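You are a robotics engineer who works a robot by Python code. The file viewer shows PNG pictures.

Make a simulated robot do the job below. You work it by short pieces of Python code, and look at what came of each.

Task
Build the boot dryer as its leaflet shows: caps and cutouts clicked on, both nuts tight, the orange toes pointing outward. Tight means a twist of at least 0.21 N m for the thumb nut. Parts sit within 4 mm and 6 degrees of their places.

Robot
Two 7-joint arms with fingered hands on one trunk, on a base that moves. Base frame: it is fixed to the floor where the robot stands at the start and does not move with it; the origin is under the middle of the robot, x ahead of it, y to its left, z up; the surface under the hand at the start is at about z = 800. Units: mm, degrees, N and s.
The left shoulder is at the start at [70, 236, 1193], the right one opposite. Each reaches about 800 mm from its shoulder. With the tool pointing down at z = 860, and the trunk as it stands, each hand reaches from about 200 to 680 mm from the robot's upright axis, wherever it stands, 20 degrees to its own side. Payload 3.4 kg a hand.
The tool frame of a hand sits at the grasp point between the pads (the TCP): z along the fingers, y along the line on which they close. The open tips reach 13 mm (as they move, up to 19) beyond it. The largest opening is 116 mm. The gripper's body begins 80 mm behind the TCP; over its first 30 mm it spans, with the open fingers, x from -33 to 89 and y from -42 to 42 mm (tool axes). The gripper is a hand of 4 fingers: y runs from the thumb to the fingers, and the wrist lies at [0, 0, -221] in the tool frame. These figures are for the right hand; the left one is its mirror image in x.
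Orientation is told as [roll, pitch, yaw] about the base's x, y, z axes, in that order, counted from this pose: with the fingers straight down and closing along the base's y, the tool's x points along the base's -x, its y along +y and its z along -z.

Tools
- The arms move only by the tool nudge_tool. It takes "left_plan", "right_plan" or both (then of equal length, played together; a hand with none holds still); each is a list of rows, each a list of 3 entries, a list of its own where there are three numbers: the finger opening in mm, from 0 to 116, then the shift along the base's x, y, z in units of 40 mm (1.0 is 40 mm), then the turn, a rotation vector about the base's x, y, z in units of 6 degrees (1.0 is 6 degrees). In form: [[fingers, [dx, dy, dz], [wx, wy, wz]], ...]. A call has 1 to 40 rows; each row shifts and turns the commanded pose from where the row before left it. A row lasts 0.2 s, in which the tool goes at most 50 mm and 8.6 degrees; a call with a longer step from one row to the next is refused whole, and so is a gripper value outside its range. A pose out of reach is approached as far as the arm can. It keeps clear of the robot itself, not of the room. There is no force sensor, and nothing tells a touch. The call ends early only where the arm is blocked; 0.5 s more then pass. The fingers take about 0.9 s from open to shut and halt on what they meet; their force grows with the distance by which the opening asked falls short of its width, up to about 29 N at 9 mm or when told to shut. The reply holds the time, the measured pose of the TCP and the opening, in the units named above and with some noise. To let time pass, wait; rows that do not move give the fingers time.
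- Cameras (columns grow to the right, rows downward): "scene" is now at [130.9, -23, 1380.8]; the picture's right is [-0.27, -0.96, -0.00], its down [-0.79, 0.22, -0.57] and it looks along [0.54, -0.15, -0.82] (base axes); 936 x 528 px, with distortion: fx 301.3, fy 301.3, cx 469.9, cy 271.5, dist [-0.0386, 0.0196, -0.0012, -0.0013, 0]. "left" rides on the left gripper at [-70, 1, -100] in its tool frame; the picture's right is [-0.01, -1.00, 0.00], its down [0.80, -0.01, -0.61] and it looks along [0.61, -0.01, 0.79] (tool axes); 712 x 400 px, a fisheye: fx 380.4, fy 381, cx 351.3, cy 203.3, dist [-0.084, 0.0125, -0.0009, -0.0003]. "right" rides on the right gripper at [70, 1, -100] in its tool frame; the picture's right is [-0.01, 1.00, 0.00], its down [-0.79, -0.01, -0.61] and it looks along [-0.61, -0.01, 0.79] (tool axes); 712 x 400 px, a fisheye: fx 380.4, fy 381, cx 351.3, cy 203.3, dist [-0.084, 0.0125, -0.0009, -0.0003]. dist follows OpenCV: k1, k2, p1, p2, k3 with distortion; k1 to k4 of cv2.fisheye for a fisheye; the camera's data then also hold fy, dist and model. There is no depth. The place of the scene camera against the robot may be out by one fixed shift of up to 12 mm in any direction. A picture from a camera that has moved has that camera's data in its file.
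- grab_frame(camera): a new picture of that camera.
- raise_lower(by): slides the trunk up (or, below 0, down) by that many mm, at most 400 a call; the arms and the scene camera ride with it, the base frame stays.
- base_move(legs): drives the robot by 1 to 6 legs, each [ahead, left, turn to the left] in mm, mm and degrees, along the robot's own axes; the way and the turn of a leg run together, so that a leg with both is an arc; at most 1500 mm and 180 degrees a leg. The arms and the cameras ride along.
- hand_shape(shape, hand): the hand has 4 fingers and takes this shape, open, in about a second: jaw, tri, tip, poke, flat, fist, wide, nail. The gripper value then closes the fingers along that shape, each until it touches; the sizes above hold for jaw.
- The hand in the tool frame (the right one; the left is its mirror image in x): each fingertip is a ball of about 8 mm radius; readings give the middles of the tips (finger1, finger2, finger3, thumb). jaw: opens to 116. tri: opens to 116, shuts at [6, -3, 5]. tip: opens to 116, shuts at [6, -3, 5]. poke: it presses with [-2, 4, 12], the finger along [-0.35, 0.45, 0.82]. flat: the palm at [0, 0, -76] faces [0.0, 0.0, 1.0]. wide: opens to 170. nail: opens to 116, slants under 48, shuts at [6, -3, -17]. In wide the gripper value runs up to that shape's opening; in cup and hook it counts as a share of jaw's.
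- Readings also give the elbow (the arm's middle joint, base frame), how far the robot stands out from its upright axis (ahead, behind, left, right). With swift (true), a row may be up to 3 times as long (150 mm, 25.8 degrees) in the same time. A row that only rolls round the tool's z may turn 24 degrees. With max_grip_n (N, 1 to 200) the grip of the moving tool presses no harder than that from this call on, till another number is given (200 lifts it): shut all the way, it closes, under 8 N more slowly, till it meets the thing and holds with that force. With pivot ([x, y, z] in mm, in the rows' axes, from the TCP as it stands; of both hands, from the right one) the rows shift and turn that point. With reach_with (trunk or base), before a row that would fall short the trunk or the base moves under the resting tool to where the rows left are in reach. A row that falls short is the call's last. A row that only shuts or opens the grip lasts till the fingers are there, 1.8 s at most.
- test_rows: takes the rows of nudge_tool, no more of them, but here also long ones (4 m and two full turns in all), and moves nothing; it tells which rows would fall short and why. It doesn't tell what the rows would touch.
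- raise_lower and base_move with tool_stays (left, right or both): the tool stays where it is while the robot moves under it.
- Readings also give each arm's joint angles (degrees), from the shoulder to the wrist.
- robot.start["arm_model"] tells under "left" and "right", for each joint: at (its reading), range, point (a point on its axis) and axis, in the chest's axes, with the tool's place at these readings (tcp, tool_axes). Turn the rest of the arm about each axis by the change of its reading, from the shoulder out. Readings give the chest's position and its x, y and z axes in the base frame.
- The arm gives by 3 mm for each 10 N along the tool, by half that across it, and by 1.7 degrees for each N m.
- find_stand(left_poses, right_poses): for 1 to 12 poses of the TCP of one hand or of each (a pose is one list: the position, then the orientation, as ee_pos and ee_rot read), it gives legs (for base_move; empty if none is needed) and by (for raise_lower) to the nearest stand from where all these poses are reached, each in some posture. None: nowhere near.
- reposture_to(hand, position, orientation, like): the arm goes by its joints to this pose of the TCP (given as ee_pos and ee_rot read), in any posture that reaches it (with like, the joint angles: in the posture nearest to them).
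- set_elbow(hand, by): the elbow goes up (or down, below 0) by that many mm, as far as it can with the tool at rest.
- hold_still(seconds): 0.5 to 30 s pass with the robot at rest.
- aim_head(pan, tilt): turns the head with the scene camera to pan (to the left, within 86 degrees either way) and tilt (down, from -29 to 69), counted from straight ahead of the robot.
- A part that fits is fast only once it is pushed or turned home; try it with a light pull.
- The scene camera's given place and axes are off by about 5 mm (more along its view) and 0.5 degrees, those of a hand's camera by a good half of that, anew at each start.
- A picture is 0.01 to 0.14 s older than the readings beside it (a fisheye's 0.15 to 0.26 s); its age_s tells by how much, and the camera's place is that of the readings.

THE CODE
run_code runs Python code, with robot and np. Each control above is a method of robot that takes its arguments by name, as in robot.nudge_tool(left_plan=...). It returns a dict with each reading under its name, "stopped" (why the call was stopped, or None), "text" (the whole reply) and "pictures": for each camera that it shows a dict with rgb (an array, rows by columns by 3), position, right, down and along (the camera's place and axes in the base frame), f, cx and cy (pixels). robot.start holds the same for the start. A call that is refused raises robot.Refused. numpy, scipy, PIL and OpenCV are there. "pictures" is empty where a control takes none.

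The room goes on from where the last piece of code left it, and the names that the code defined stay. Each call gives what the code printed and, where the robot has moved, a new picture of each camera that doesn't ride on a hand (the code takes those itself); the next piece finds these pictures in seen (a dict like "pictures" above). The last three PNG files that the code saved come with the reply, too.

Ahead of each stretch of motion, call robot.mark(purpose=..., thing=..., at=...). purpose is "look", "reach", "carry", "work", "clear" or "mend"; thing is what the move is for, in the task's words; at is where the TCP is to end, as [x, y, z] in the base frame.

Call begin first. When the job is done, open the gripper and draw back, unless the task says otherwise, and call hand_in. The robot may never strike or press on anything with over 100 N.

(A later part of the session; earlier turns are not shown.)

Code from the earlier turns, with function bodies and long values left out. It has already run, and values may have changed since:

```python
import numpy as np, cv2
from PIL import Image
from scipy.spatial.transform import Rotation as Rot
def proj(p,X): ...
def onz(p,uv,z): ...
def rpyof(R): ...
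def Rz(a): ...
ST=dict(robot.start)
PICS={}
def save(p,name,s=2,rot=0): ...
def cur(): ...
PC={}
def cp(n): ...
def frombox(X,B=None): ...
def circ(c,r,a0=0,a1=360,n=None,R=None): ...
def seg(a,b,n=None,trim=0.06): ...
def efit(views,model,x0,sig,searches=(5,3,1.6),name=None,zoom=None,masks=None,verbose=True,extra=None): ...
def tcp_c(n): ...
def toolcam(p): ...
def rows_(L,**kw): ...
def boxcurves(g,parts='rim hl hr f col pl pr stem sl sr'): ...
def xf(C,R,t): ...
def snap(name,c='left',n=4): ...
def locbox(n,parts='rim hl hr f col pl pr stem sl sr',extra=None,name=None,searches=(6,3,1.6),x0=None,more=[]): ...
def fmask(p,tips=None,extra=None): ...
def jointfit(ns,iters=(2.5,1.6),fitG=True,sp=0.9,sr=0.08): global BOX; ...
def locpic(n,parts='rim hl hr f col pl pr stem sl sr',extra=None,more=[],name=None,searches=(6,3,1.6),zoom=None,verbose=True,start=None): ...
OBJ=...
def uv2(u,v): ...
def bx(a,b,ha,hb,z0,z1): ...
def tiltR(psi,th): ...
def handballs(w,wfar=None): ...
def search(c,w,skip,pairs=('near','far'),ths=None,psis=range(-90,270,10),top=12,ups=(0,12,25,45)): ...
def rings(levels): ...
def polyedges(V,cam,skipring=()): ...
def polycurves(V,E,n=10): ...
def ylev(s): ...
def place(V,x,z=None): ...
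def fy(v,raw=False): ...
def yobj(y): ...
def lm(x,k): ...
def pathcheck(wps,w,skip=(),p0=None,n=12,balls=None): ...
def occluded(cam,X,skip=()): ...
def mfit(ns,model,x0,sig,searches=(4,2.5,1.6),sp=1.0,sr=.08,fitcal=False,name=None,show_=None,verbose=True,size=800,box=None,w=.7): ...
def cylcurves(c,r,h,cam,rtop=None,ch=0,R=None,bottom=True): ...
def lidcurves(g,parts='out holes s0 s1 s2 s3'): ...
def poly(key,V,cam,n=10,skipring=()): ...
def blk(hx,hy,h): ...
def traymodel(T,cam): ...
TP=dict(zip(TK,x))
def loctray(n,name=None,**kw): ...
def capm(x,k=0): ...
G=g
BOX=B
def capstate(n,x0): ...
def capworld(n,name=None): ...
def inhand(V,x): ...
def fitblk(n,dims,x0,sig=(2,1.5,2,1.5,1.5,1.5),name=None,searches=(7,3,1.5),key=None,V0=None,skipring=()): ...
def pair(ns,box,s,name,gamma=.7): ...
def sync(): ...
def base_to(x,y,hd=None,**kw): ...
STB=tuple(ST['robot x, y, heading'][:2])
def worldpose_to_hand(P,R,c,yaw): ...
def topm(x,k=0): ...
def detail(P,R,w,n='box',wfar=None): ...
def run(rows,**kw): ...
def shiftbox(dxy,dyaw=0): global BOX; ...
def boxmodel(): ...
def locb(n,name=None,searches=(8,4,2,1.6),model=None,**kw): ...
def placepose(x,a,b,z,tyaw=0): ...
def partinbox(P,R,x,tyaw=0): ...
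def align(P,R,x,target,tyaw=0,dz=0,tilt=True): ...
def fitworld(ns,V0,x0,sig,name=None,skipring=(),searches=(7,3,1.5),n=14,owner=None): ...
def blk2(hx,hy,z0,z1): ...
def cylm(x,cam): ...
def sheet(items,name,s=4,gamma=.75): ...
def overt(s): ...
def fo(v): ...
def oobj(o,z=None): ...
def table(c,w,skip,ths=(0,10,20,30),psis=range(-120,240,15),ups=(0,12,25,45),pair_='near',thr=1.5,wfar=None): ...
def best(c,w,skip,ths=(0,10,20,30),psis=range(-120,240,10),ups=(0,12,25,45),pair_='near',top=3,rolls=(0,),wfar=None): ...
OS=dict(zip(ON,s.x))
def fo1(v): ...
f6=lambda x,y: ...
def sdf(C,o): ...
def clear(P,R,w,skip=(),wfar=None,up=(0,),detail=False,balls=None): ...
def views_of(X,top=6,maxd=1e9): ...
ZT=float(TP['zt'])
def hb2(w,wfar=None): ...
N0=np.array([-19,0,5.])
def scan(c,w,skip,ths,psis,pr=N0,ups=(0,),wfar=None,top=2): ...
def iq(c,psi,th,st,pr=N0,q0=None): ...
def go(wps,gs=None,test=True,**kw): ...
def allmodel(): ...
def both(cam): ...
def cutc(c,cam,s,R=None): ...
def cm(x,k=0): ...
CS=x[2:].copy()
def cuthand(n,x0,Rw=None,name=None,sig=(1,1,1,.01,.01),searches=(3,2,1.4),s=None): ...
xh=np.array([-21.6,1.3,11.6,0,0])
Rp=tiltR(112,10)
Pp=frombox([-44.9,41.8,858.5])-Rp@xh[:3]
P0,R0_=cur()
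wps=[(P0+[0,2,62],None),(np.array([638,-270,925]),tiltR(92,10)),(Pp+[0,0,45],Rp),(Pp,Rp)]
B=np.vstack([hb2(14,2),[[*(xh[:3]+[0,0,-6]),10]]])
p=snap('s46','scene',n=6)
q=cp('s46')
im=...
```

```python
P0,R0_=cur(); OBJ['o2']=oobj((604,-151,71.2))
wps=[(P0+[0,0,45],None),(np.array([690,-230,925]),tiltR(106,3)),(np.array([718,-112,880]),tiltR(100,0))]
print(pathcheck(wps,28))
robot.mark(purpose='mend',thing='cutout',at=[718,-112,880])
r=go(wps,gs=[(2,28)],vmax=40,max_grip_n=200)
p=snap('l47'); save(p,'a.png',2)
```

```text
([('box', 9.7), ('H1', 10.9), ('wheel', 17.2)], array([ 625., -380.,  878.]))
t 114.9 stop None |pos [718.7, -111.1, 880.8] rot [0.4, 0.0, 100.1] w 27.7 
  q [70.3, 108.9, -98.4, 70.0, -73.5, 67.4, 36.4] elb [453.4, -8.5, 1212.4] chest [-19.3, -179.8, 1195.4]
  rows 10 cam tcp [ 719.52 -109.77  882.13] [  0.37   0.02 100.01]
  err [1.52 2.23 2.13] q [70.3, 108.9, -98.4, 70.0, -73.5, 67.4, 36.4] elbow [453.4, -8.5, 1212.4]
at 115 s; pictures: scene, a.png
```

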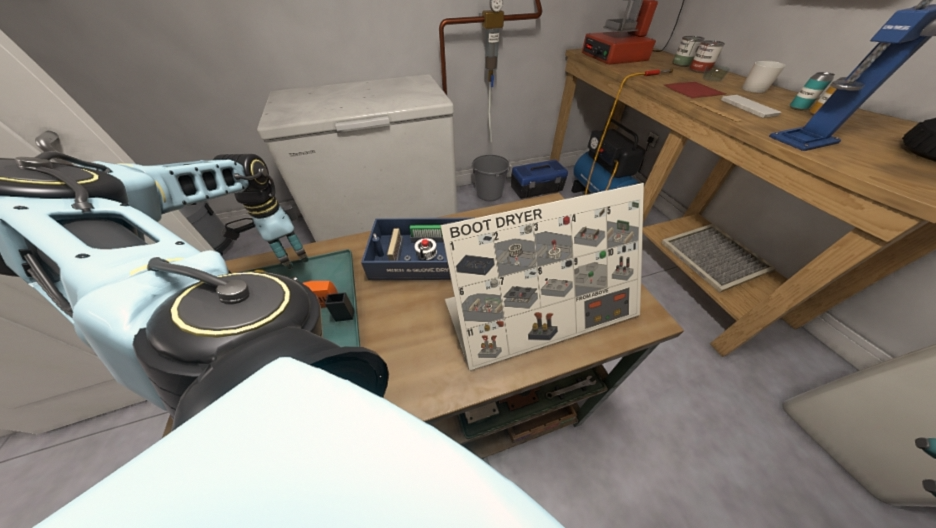

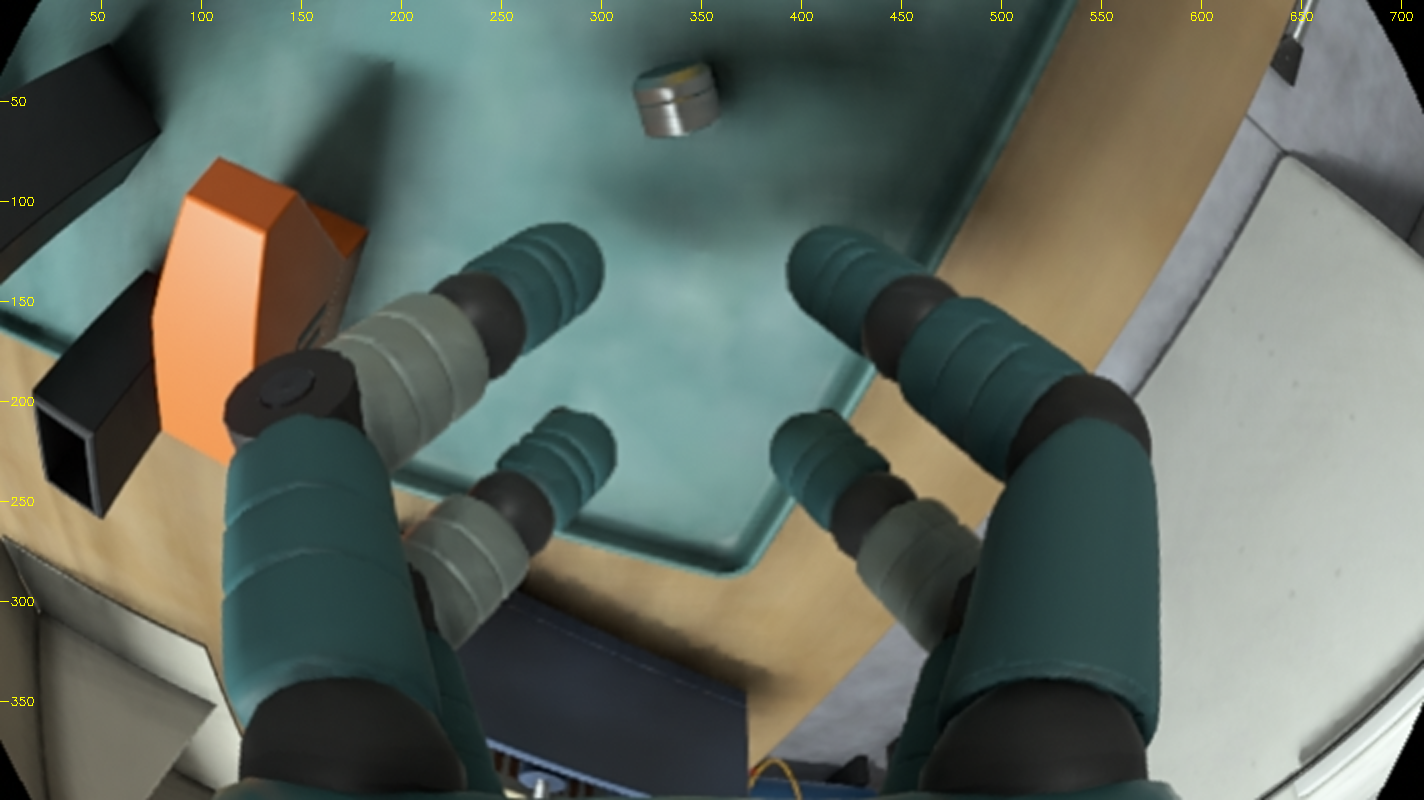

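```python
sheet([('l47',(305,18,372,80))],'a.png',s=15)
Mo=traymodel(TP,cp('l47')['position'])+[('box',xf(boxcurves(G,'rim'),Rz(BOX[3]),BOX[:3]))]
mfit(['l47'],lambda x,c:Mo,[],[],searches=(5,3,1.6),sp=1.2,name='b.png'); print(tcp_c('l47')[0])
p2=snap('l47b'); print(np.abs(p2['rgb'][18:80,305:372].astype(int)-PICS['l47']['rgb'][18:80,305:372]).max())
```

```text
a.png [   0 1005]
l47 [-1.17  0.25  0.31  0.05 -0.04 -0.07] n 83 med 0.16
[ 718.33 -110.31  881.98]
7
at 115 s; pictures: a.png, b.png
```

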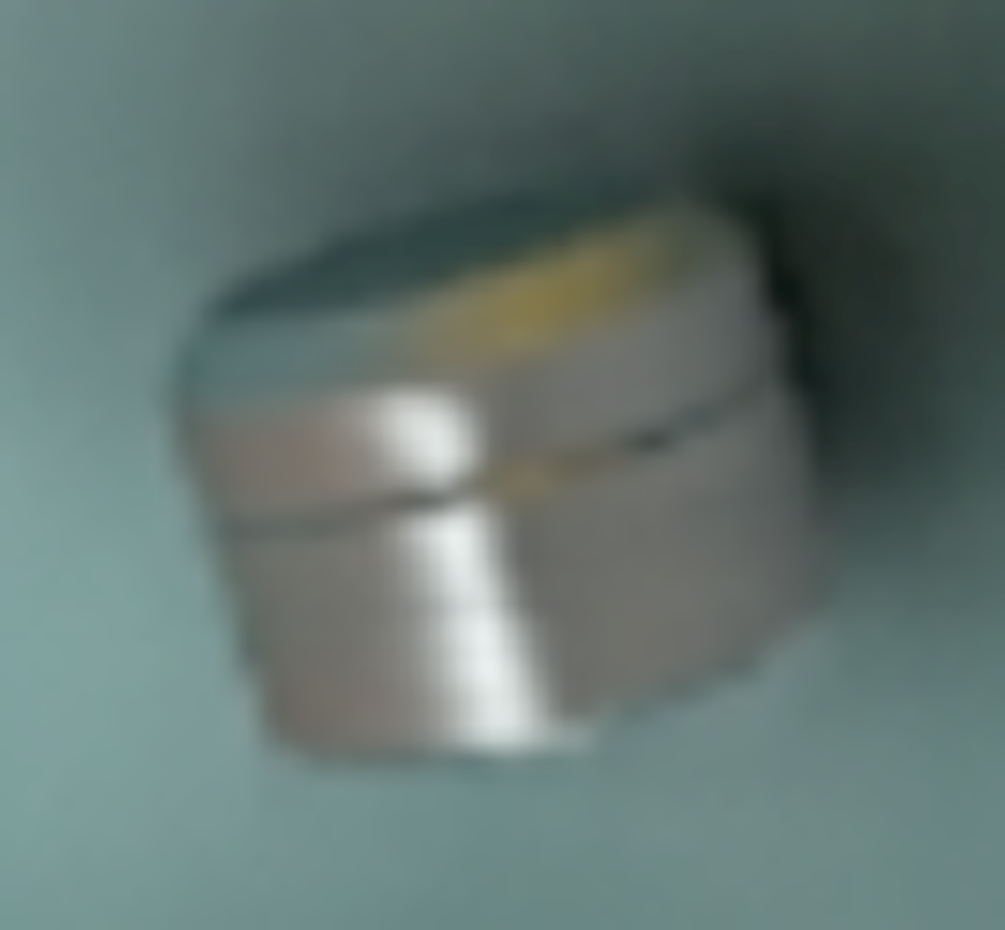

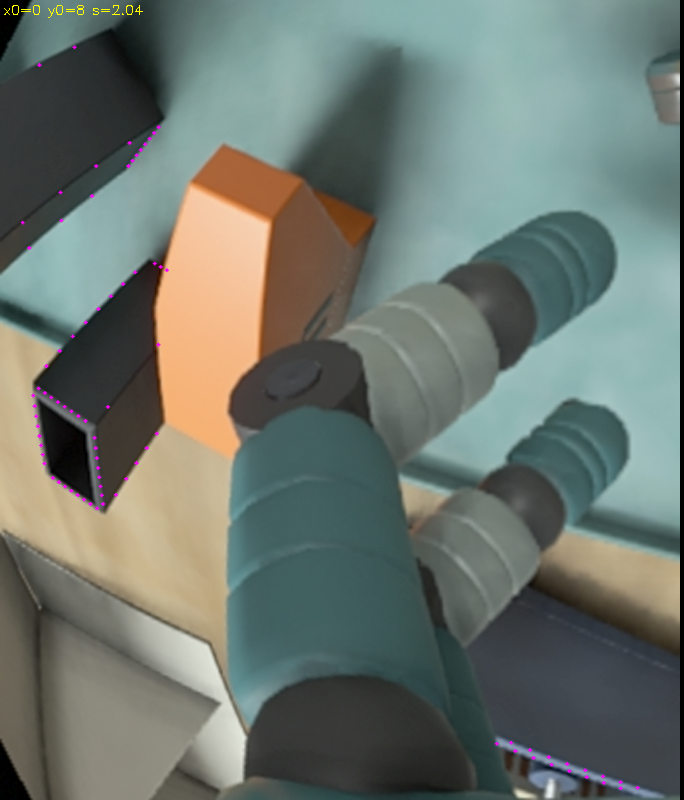

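```python
q=cp('l47'); c0=np.ravel(onz(q,np.array([338.0,50.0]),ZT+8.9)); print(c0)
def lyingR(yaw): return Rz(yaw)@Rot.from_euler('y',90,degrees=True).as_matrix()   # local z -> world direction yaw, local -x up
def lying(x,cam):
    R=lyingR(x[2]); c=np.array([x[0],x[1],ZT+8.9])-R[:,2]*6.5; r,h,rt,hc,rb=CS
    v=(cam-c)@R; a=np.degrees(np.arctan2(v[1],v[0]))
    C=[circ([0,0,h],rt,a-70,a+70,n=12),circ([0,0,hc],r,a-70,a+70,n=14),circ([0,0,0],rb,a-70,a+70,n=14)]
    for s in (1,-1):
        pp=r*np.array([np.cos(np.radians(a+s*87)),np.sin(np.radians(a+s*87)),0]); C.append(seg(pp,pp+[0,0,hc],n=8,trim=.1))
    return [k@R.T+c for k in C]
xl=efit(q,lambda x,k:lying(x,q['position']),[c0[0],c0[1],114],[1.5,1.5,5],searches=(3,2,1.3),name='a.png')
cl=np.array([xl[0],xl[1],ZT+8.9])
B=hb2(24)
for th in (10,20,25,30,35,40,45):
    print(th,[(psi,clear(cl-tiltR(psi,th)@N0,tiltR(psi,th),24,skip=('floor',),balls=B,detail=True)[0]) for psi in (90,100,110,115,120,130,140)])
```

```text
[707.17 -82.91 815.79]
fit [706.66 -81.77 115.33] n 48 med|r| 0.28 inl 0.83
10 [(90, ('y2', 16.8)), (100, ('y2', 17.1)), (110, ('y2', 17.0)), (115, ('y2', 15.2)), (120, ('y2', 12.6)), (130, ('y2', 7.0)), (140, ('y2', 1.3))]
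20 [(90, ('y2', 9.8)), (100, ('y2', 9.6)), (110, ('y2', 9.9)), (115, ('y2', 10.3)), (120, ('y2', 8.7)), (130, ('y2', 2.8)), (140, ('y2', -3.0))]
25 [(90, ('y2', 5.3)), (100, ('y2', 5.0)), (110, ('y2', 5.1)), (115, ('y2', 5.4)), (120, ('y2', 4.8)), (130, ('y2', -1.4)), (140, ('y2', -7.1))]
30 [(90, ('y2', 1.7)), (100, ('y1', -1.9)), (110, ('y1', -2.6)), (115, ('y2', 1.9)), (120, ('y2', 0.7)), (130, ('y2', -6.1)), (140, ('y2', -10.0))]
35 [(90, ('y1', -3.1)), (100, ('y1', -9.5)), (110, ('y1', -10.2)), (115, ('y1', -3.4)), (120, ('y2', -3.7)), (130, ('y2', -10.2)), (140, ('y2', -11.8))]
40 [(90, ('y1', -9.7)), (100, ('y1', -16.2)), (110, ('y1', -14.7)), (115, ('y1', -7.9)), (120, ('y2', -8.2)), (130, ('y2', -11.3)), (140, ('y2', -11.5))]
45 [(90, ('y1', -14.8)), (100, ('y1', -17.1)), (110, ('y1', -17.1)), (115, ('y1', -10.6)), (120, ('y2', -10.4)), (130, ('y2', -11.7)), (140, ('y2', -12.3))]
at 115 s; pictures: a.png
```

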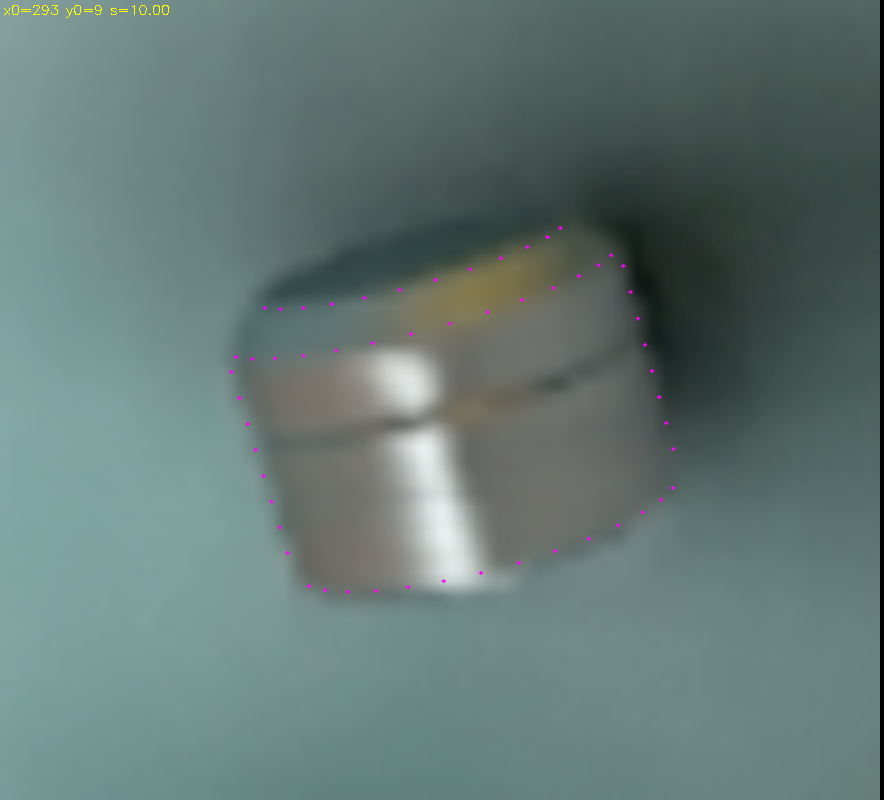

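```python
def ocurves(o,cam,key='o2'):
    D=overt(OS); V=place(np.array(list(D.values())),o); K=list(D); P_=lambda k:V[K.index(k)]
    from scipy.spatial import ConvexHull
    E=[('TT+','TT-'),('TL+','TL-'),('TT+','TL+'),('TT-','TL-'),('HT+','HT-'),('HT+','KT+'),('HT-','KT-'),('KT+','TT+'),('KT-','TT-'),('Bt+','Bt-'),('Bt+','Bh+'),('Bt-','Bh-'),('Bt+','Mt+'),('Bt-','Mt-'),('Bh+','Mh+'),('Bh-','Mh-'),('Mh+','HM+'),('Mh-','HM-'),('Bh+','Bh-')]
    Rl=Rz(o[2]); v=(cam-np.array([o[0],o[1],ZT]))@Rl; side='+' if v[1]>0 else '-'; C=[]
    for a,b in E:
        top=all(k[:2] in ('TT','HT','KT') for k in (a,b))
        toe=all(k[:2] in ('TT','TL') for k in (a,b)) and v[0]>60
        ft=all(k[:2] in ('Bt','Mt') for k in (a,b)) and v[0]>90
        hl=all(k[:2] in ('Bh','Mh','HM') for k in (a,b)) and v[0]<-30
        sd=a[2]==side and b[2]==side and abs(v[1])>22
        if top or toe or ft or hl or sd: C.append(seg(P_(a),P_(b),n=8,trim=.12))
    return C
q=cp('l47'); o2p=efit(q,lambda x,k:ocurves(x,q['position']),[604,-151,71.2],[3,3,4],searches=(7,4,2,1.5),name='a.png',masks=[fmask(PICS['l47'])])
OBJ['o2']=oobj(o2p)
B=hb2(24); res_=[]
for X in range(690,761,10):
    for Y in range(-200,-109,10):
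        for psi in (115,125,135,145):
            c=np.array([X,Y,ZT+8.9]); v=min(clear(c-tiltR(psi,th)@N0,tiltR(psi,th),24,skip=('floor',),balls=B) for th in (50,30,0))
            if v>8: res_.append((round(np.hypot(X-706.7,Y+81.8)),X,Y,psi,round(v,1)))
print(sorted(res_)[:15])
c=np.array([730,-160,ZT+8.9]); print([ (th,clear(c-tiltR(130,th)@N0,tiltR(130,th),24,balls=B[80+12:],detail=True)) for th in (45,50,55)])
```

```text
fit [ 603.88 -149.16   70.6 ] n 53 med|r| 0.25 inl 0.85
[]
[(45, [('y2', 6.9), ('o2', 12.1), ('rim', 23.4)]), (50, [('y2', 7.4), ('o2', 10.5), ('floor', 22.5)]), (55, [('y2', 6.6), ('o2', 8.4), ('floor', 11.9)])]
at 115 s; pictures: a.png
```

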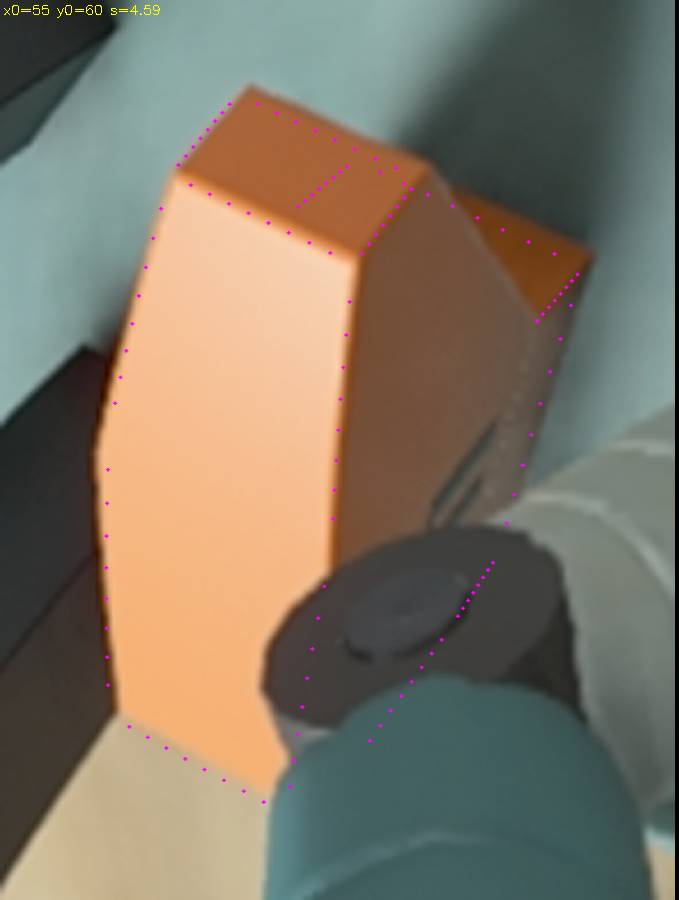

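```python
res_=[]
for X in range(700,761,10):
    for Y in range(-215,-129,10):
        for psi in range(115,150,5):
            c=np.array([X,Y,ZT+8.9]); v=min(clear(c-tiltR(psi,th)@N0,tiltR(psi,th),24,skip=('floor',),balls=B) for th in (48,25,0))
            if v>4: res_.append((round(float(v),1),round(np.hypot(X-706.7,Y+81.8)),X,Y,psi))
print(sorted(res_)[::-1][:25])
for X,Y,psi in ((730,-160,130),(735,-165,130),(730,-175,125)):
    c=np.array([X,Y,ZT+8.9]); print([clear(c-tiltR(psi,th)@N0,tiltR(psi,th),24,skip=('floor',),balls=B,detail=True) for th in (48,25,0)]); iq(c,psi,48,STB); iq(c,psi,0,STB)
```

```text
[(7.5, 83, 710, -165, 120), (7.3, 73, 710, -155, 125), (6.1, 83, 700, -165, 115), (5.2, 63, 710, -145, 125), (4.6, 73, 710, -155, 120), (4.5, 83, 700, -165, 120), (4.1, 74, 700, -155, 115), (4.1, 63, 710, -145, 130)]
[[('y2', 7.1), ('o2', 10.8), ('rim', 17.2)], [('rim', 9.3), ('y2', 23.0), ('o2', 23.3)], [('rim', -6.7), ('box', 61.9), ('y2', 65.3)]]
[ 730. -160.  816.] 130 48 (-20.2, -182.2) q [  45.  109. -113.   82. -117.  -27.  131.] err 0.0 elbow [ 455.  -14. 1230.] wrist [630. -41. 981.]
[ 730. -160.  816.] 130 0 (-20.2, -182.2) q [ 58.  91. -95.  55. -66.  61.  66.] err 0.0 elbow [ 487.  -78. 1179.] wrist [ 742. -175. 1042.]
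[[('y2', 5.7), ('o2', 11.4), ('rim', 11.4)], [('rim', 9.5), ('y2', 25.8), ('o2', 26.2)], [('rim', -2.6), ('box', 59.7), ('y2', 69.8)]]
[ 735. -165.  816.] 130 48 (-20.2, -182.2) q [  45.  108. -112.   81. -118.  -26.  132.] err 0.0 elbow [ 458.  -17. 1228.] wrist [635. -46. 981.]
[ 735. -165.  816.] 130 0 (-20.2, -182.2) q [ 56.  89. -93.  52. -66.  62.  66.] err 0.0 elbow [ 489.  -85. 1174.] wrist [ 747. -180. 1042.]
[[('y2', 6.8), ('o2', 11.1), ('rim', 13.3)], [('rim', 9.3), ('o2', 27.0), ('y2', 30.3)], [('rim', -6.3), ('box', 47.3), ('o2', 73.2)]]
[ 730. -175.  816.] 125 48 (-20.2, -182.2) q [  41.  107. -109.   80. -122.  -30.  134.] err 0.0 elbow [ 462.  -24. 1227.] wrist [641. -48. 981.]
[ 730. -175.  816.] 125 0 (-20.2, -182.2) q [ 57.  90. -93.  55. -68.  62.  64.] err 0.0 elbow [ 489.  -84. 1176.] wrist [ 741. -191. 1042.]
at 115 s; pictures: none, as the robot has not moved
```

```python
NP=np.array([-18.6,0.9,4.8])
Rg=tiltR(115.3,22); Pg=cl+lyingR(115.3)[:,2]*0.0-Rg@NP
P,R=tcp_c('l47')
wps=[(Pg+[2,-4,22],tiltR(113,19)),(Pg+[0,0,3],Rg)]
print(pathcheck(wps,27,skip=('floor',),balls=hb2(27)))
r=go(wps,gs=[(0,27)],vmax=22,start=(P,R))
p=snap('l48'); save(p,'a.png',2)
Mo=traymodel(TP,cp('l48')['position'])+[('box',xf(boxcurves(G,'rim'),Rz(BOX[3]),BOX[:3])),('o2',ocurves(o2p,cp('l48')['position']))]
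mfit(['l48'],lambda x,c:Mo,[],[],searches=(6,3,1.6),sp=1.2); q=cp('l48')
xl2=efit(q,lambda x,k:lying(x,q['position']),xl,[1.5,1.5,4],searches=(5,3,1.5),name='b.png')
P,R=tcp_c('l48'); print(np.r_[xl2[:2],ZT+8.9]-(P+R@NP),rpyof(R))
```

```text
([('y2', 10.5), ('y1', 16.8), ('o2', 19.9)], array([714., -95., 830.]))
t 116.4 stop None |pos [713.6, -96.7, 828.7] rot [-0.2, 22.1, 115.5] w 27.2 
  q [84.2, 118.4, -120.7, 72.4, -51.6, 43.7, 28.5] elb [420.8, 28.6, 1190.9] chest [-19.5, -179.5, 1195.4]
  rows 5 cam tcp [714.86 -95.94 829.62] [ -0.23  21.98 115.45]
  err [ 0.78 -0.59 -0.58] q [84.2, 118.4, -120.7, 72.4, -51.6, 43.7, 28.5] elbow [420.8, 28.6, 1190.9]
l48 [-0.68 -1.59 -1.87  0.06 -0.08  0.07] n 193 med 0.58
fit [705.08 -79.98 112.56] n 19 med|r| 0.08 inl 0.84
[-0.52  0.51 -1.92] [ -0.26  21.92 115.33]
at 116 s; pictures: scene, a.png, b.png
```

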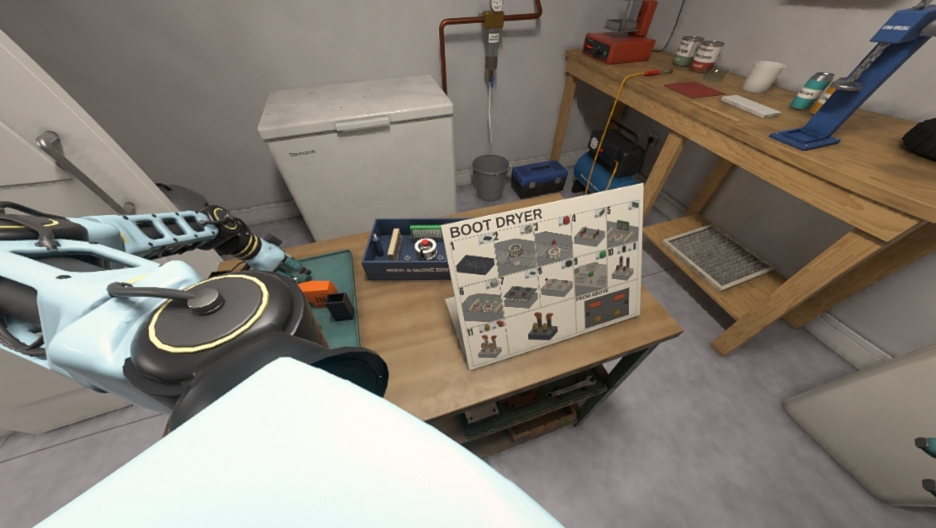

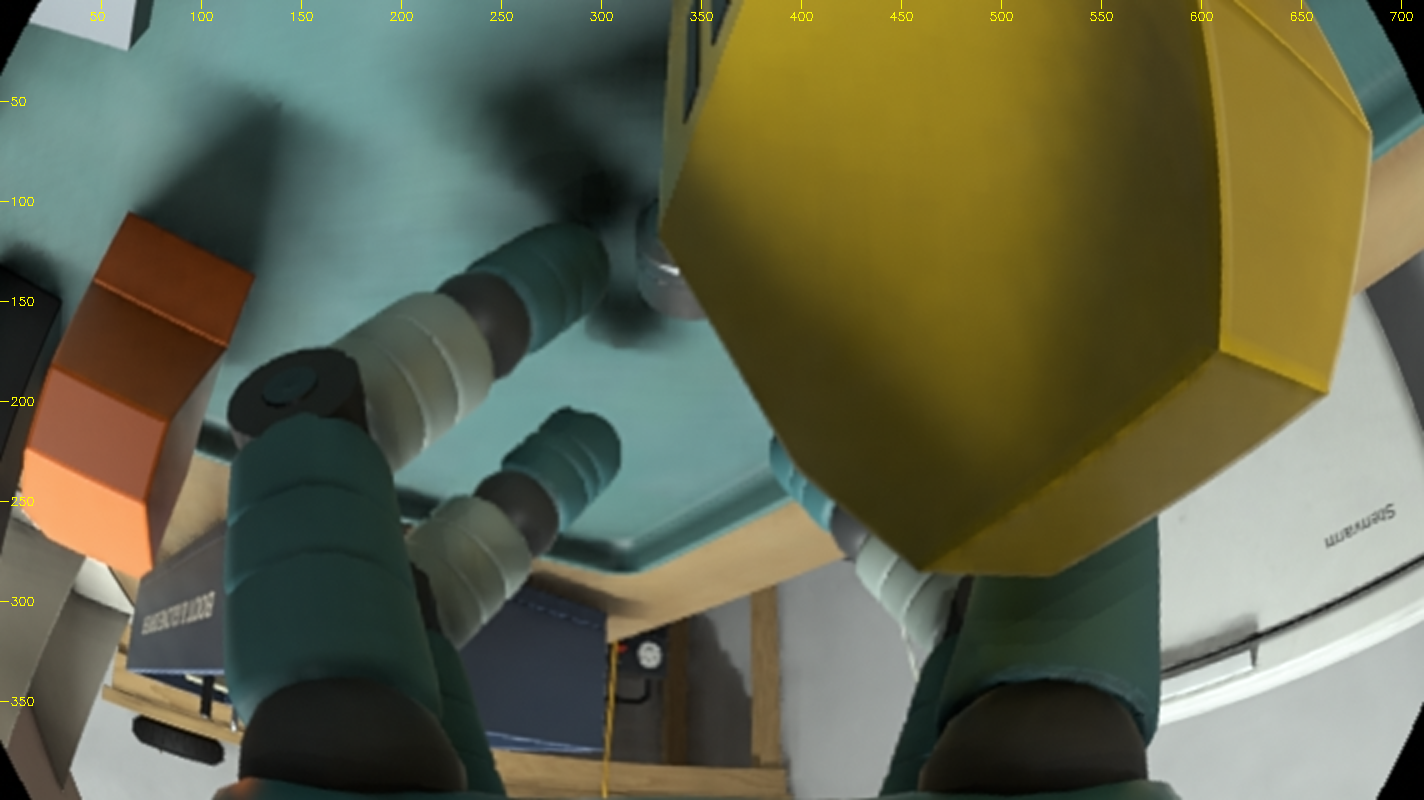

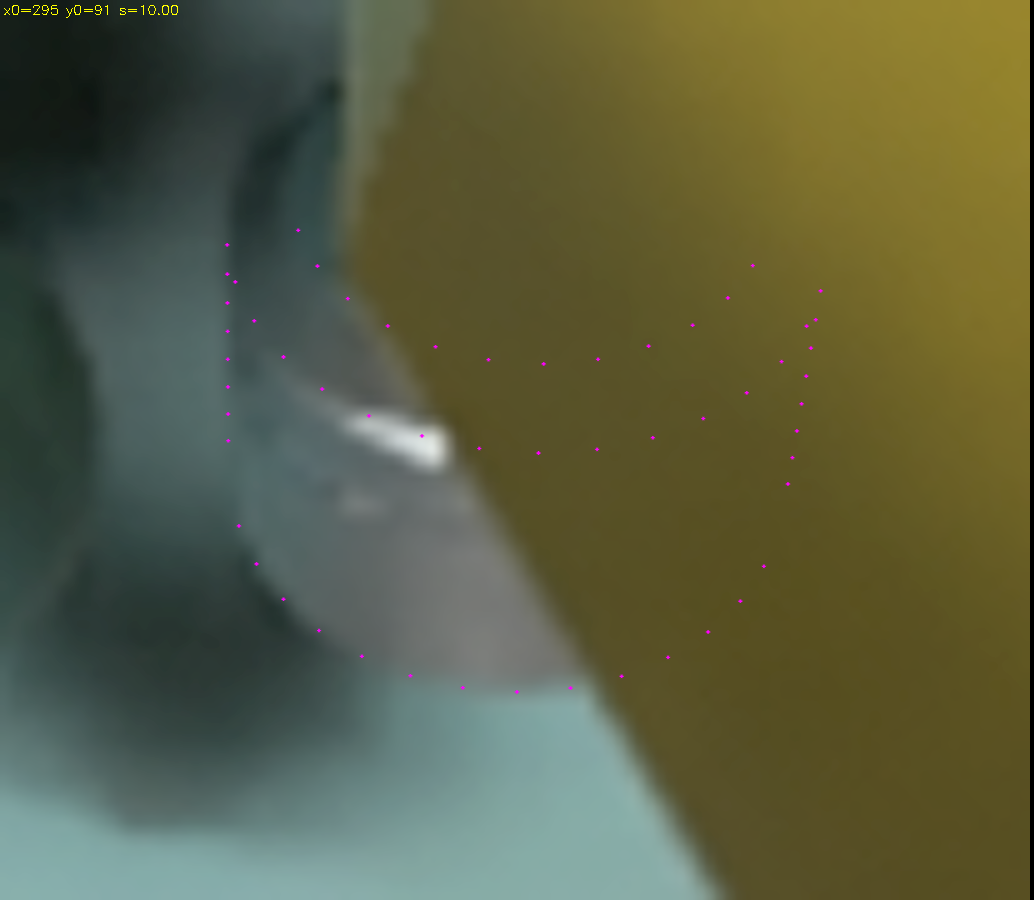

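```python
PC['l48']=np.zeros(6); P,R=tcp_c('l48'); PC['l48'][:3]=np.array([713.6,-96.4,829.6])-P; q=cp('l48')
xl2=efit(q,lambda x,k:lying(x,q['position']),[706,-81,114],[1.5,1.5,2],searches=(4,2.5,1.5))
P,R=tcp_c('l48'); d=np.r_[xl2[:2],ZT+9.1]-(P+R@NP); print(P,d)
d[:2]=np.clip(d[:2],-1.5,1.5)
r=rows_([(27,d,[0,0,0],1)])
r=rows_([(12,[0,0,0],[0,0,0],1)],max_grip_n=5); print(ST['left_fingertips'])
p=snap('l49'); sheet([('l49',(270,80,400,190))],'a.png',s=8)
```

```text
fit [705.73 -82.29 112.68] n 21 med|r| 0.13 inl 0.86
[713.62 -96.27 829.23] [-0.46  0.4  -1.83]
t 116.9 stop None |pos [714.6, -96.4, 825.5] rot [-0.2, 22.0, 115.5] w 27.2 
  q [84.5, 118.3, -121.2, 72.2, -51.4, 43.5, 28.2] elb [420.1, 32.3, 1193.2] chest [-19.4, -179.5, 1195.4]
  cam tcp [713.16 -96.02 826.25] [ -0.21  22.06 115.37]
t 118.0 stop None |pos [714.6, -96.1, 825.4] rot [-0.2, 22.0, 115.5] w 13.3 
  q [84.5, 118.3, -121.3, 72.2, -51.4, 43.6, 28.2] elb [422.2, 30.8, 1191.4] chest [-19.5, -179.5, 1195.4]
  cam tcp [713.14 -95.71 826.19] [ -0.2   22.03 115.36]
[[-18.8, 16.1, 4.1], [18.4, 9.1, 2.4], [19.2, -7.4, 2.2], [-17.9, -14.1, 4.0]]
a.png [   0 1040]
at 118 s; pictures: scene, a.png
```

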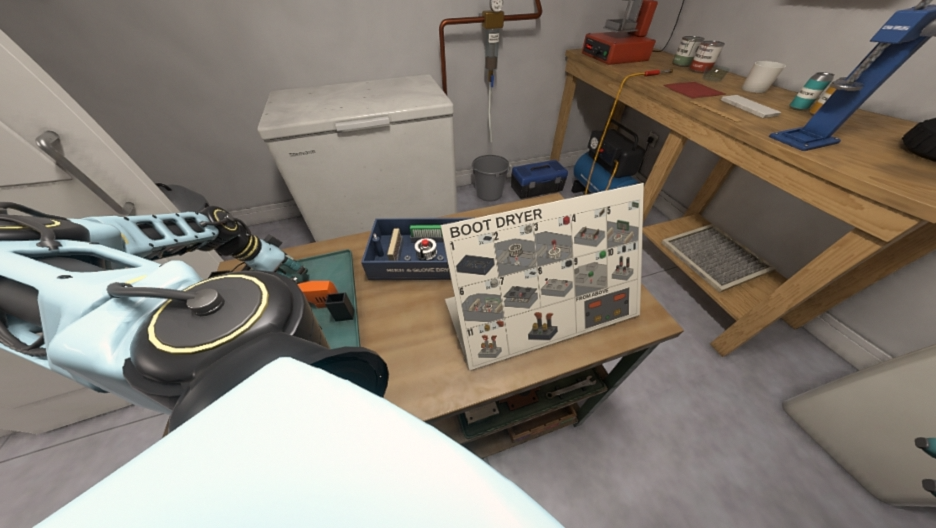

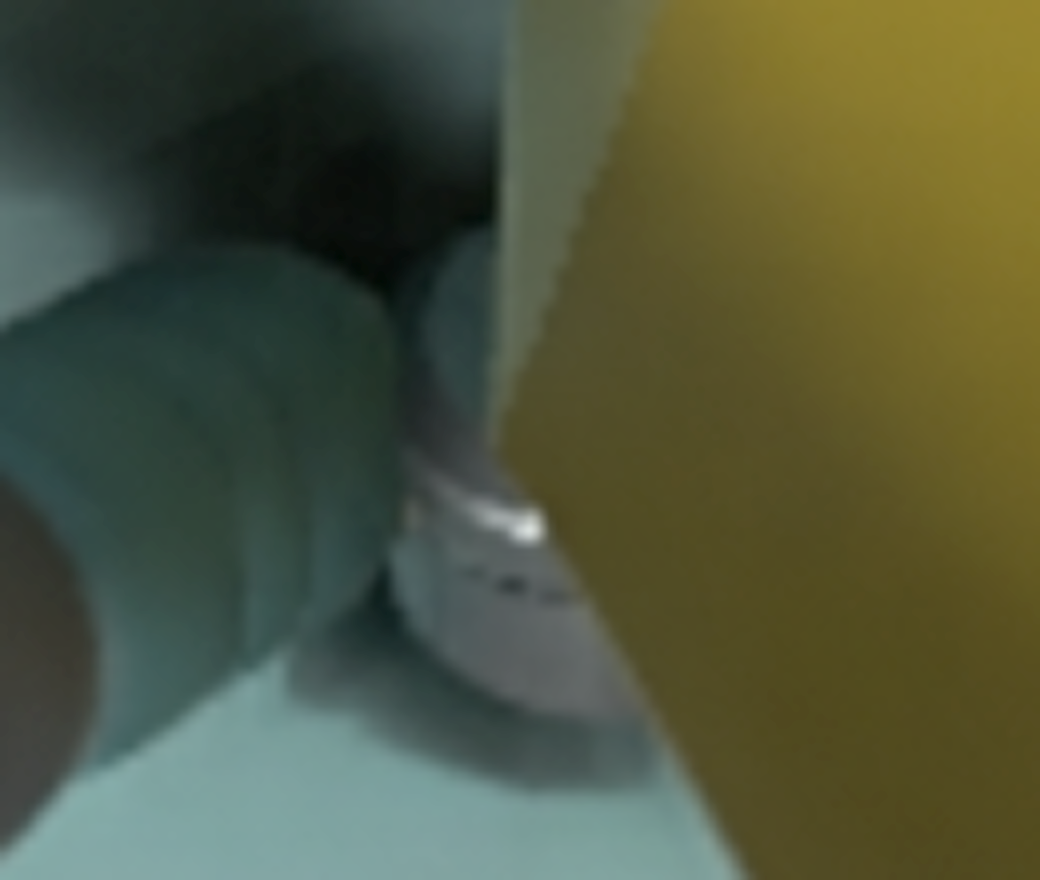

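```python
P0,R0_=cur(); cn=np.array([710,-160,ZT+9.3]); Rn=tiltR(122,22); Pn=cn-Rn@NP; Pn[2]=P0[2]+0.2
wps=[(P0+[0,-5,14],None),(Pn+[0,6,14],Rn),(Pn,Rn)]
print(pathcheck(wps,15,skip=('floor',),balls=hb2(15),n=20))
print([clear(cn-tiltR(122,th)@N0,tiltR(122,th),24,skip=('floor',),balls=hb2(24),detail=True) for th in (22,35,47,-3)])
pc=pathcheck(wps,15,skip=('floor',),balls=hb2(15),n=20)
if pc[0][0][1]>5:
    r=go(wps,vmax=16,blend=12)
    p=snap('l50'); save(p,'a.png',2); print(ST['left_fingertips'])
```

```text
([('y2', 7.6), ('y1', 15.5), ('o2', 19.3)], array([713., -96., 827.]))
[[('rim', 16.9), ('o2', 24.4), ('y2', 25.8)], [('y2', 13.8), ('o2', 15.4), ('rim', 24.1)], [('y2', 10.5), ('o2', 10.7), ('lid', 22.0)], [('rim', 7.8), ('box', 49.6), ('o2', 52.5)]]
t 120.3 stop None |pos [720.8, -174.9, 826.6] rot [0.1, 22.0, 122.1] w 13.8 
  q [75.2, 111.1, -114.2, 79.1, -58.2, 35.5, 51.0] elb [444.5, 2.7, 1206.8] chest [-19.5, -179.7, 1195.9]
  rows 8 cam tcp [ 720.16 -173.05  827.23] [  0.12  22.01 122.09]
  err [ 1.21 -0.43  0.84] q [75.2, 111.1, -114.2, 79.1, -58.2, 35.5, 51.0] elbow [444.5, 2.7, 1206.8]
[[-18.8, 16.1, 4.1], [18.4, 9.1, 2.4], [19.2, -7.4, 2.2], [-17.9, -14.1, 4.0]]
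at 120 s; pictures: scene, a.png
```

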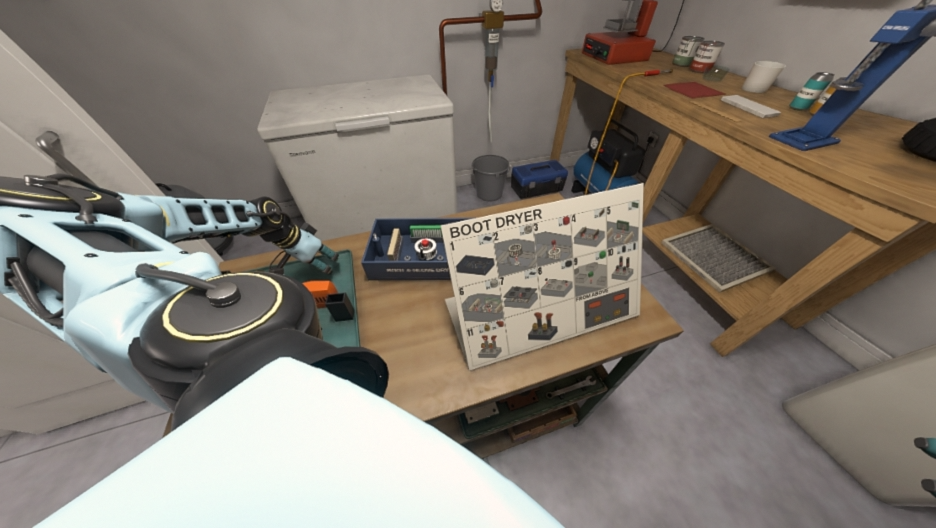

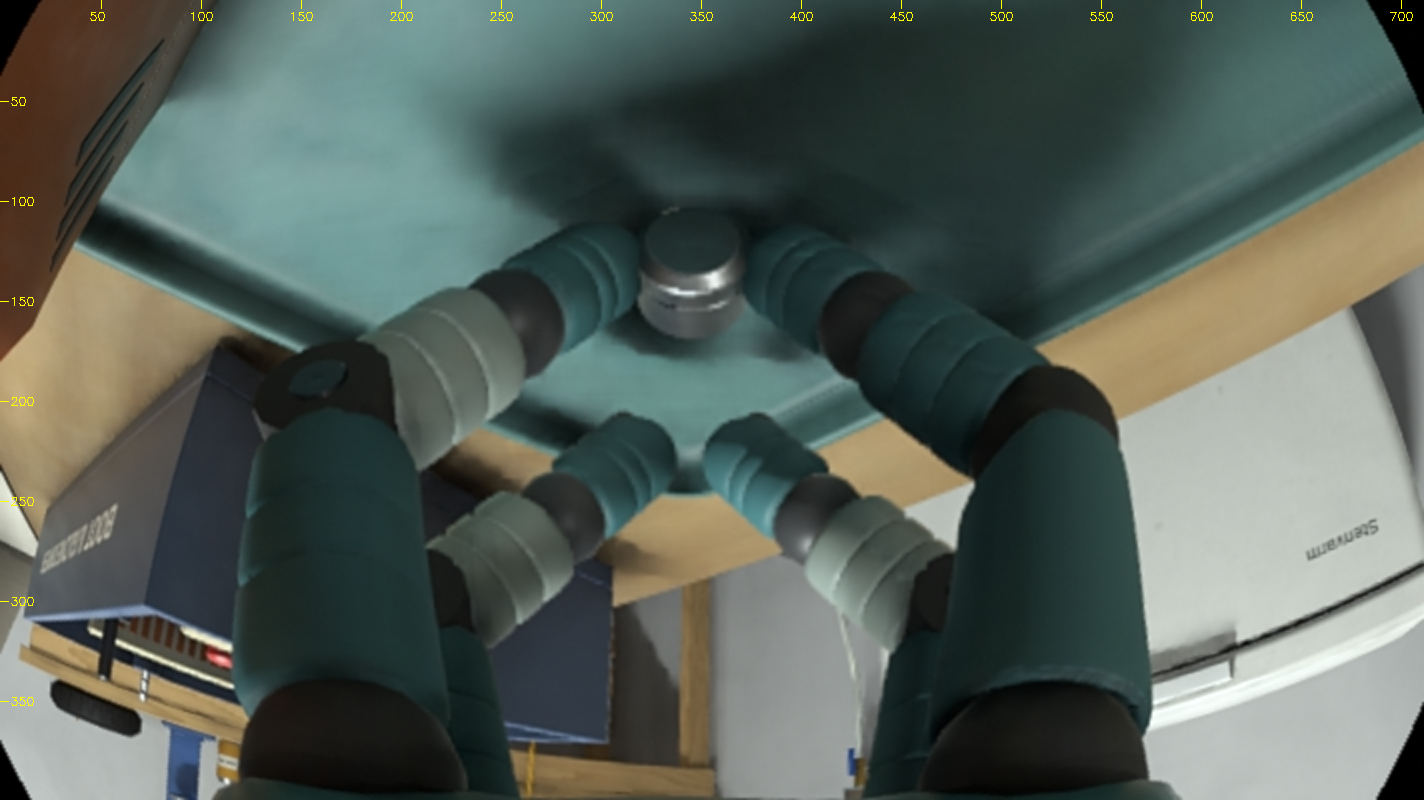

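```python
def arcrows(c,psi,th0,th1,n,grip,dz=0,pt=None,R0_=None):
    pt=NP if pt is None else pt; rows=[]; ths=np.linspace(th0,th1,n+1); dz=np.zeros(n)+dz
    for i in range(n):
        Ra,Rb=tiltR(psi,ths[i]),tiltR(psi,ths[i+1]); d=Ra@pt-Rb@pt+[0,0,dz[i]]; w=Rot.from_matrix(Rb@Ra.T).as_rotvec(degrees=True)
        rows.append([float(grip),[float(a) for a in d/40],[float(a) for a in w/6]])
    return rows
rows=[[12.,[0,0,-1.0/40],[0,0,0]],[23.,[0,0,0],[0,0,0]],[23.,[0,0,0],[0,0,0]]]+arcrows(None,122,22,47,6,23)
print(robot.test_rows(left_plan=rows)['text'])
r=run(rows); p=snap('l51'); save(p,'a.png',2); print(ST['left_fingertips'])
```

```text
every row is in reach
left fingertips at the last pose, as now bent (base frame): [[698.0, -168.0, 814.0], [716.0, -185.0, 844.0], [730.0, -176.0, 844.0], [723.0, -153.0, 815.0]]
t 123.4 stop None |pos [716.1, -168.8, 831.0] rot [0.3, 46.8, 122.1] w 22.5 
  q [104.6, 129.9, -129.8, 81.9, -43.5, 29.1, 18.1] elb [383.0, 54.7, 1133.4] chest [-19.6, -180.1, 1191.4]
  rows 9 cam tcp [ 715.58 -168.77  832.  ] [  0.07  46.95 122.2 ]
[[-19.3, 19.0, 4.2], [18.7, 14.1, 3.4], [18.0, -14.3, 2.6], [-17.4, -19.0, 4.1]]
at 123 s; pictures: scene, a.png
```

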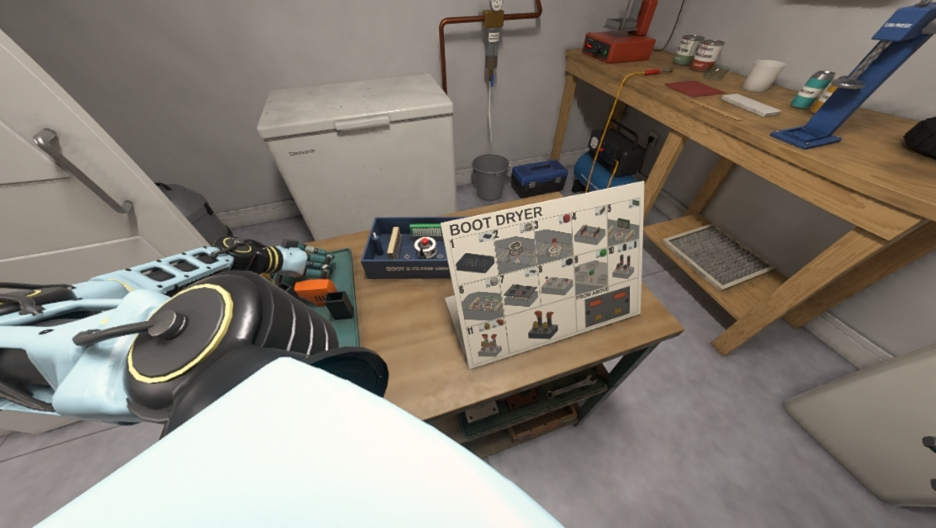

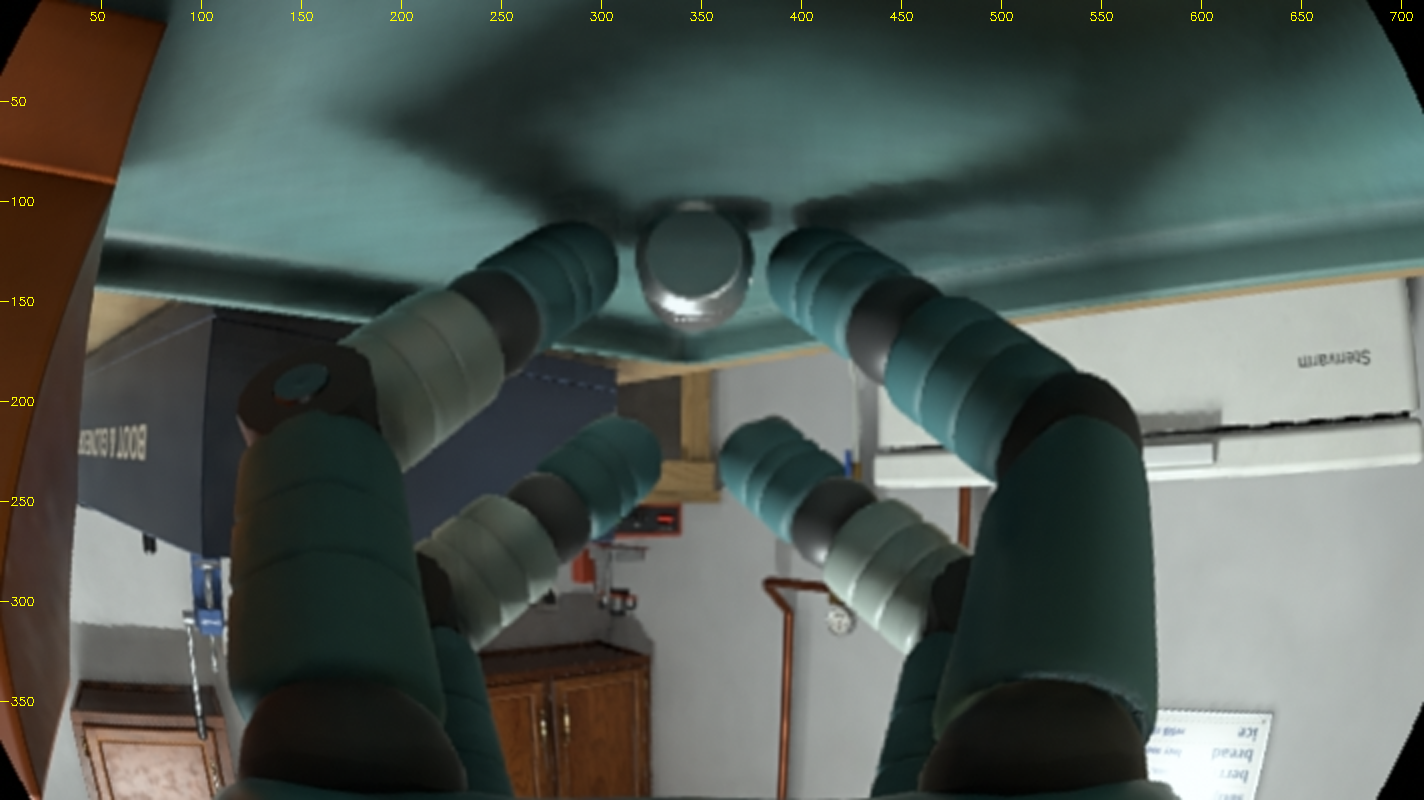

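```python
sheet([('l51',(300,90,395,180)),('l50',(300,90,395,180))],'b.png',s=10)
def lyh(x,q,Rw):
    R=Rw@Rot.from_euler('xy',x[3:5],degrees=True).as_matrix(); c=x[:3]-R[:,2]*6.5; r,h,rt,hc,rb=CS
    v=(q['position']-c)@R; a=np.degrees(np.arctan2(v[1],v[0]))
    C=[circ([0,0,h],rt,a-130,a+130,n=30),circ([0,0,0],rb,a-50,a+50,n=12)]
    if Rw is RL51: C.append(circ([0,0,hc],r,a-125,a-60,n=10)); C.append(circ([0,0,hc],r,a+60,a+125,n=10))
    return [k@R.T+c for k in C]
RL51=tiltR(122,47).T@lyingR(122); RL50=tiltR(122,22).T@lyingR(122)
for n,Rw,nm in (('l51',RL51,'a.png'),('l50',RL50,'c.png')):
    q=toolcam(PICS[n]); x=efit(q,lambda x,k:lyh(x,q,Rw),np.r_[NP,0,0],[2,2,2,2,1],searches=(4,2.5,1.4),name=nm); print(n,'pinch in the cap frame (-up, side, axial from the middle)',Rw.T@(NP-x[:3]))
```

```text
b.png [   0  950 1900]
fit [-17.39   1.12   5.16   1.73   0.81] n 54 med|r| 0.34 inl 0.83
l51 pinch in the cap frame (-up, side, axial from the middle) [ 0.64 -0.22  1.09]
fit [-17.14   1.31   5.54  -0.16   0.21] n 35 med|r| 0.18 inl 0.86
l50 pinch in the cap frame (-up, side, axial from the middle) [-0.14 -0.41  1.63]
at 123 s; pictures: b.png, a.png, c.png
```

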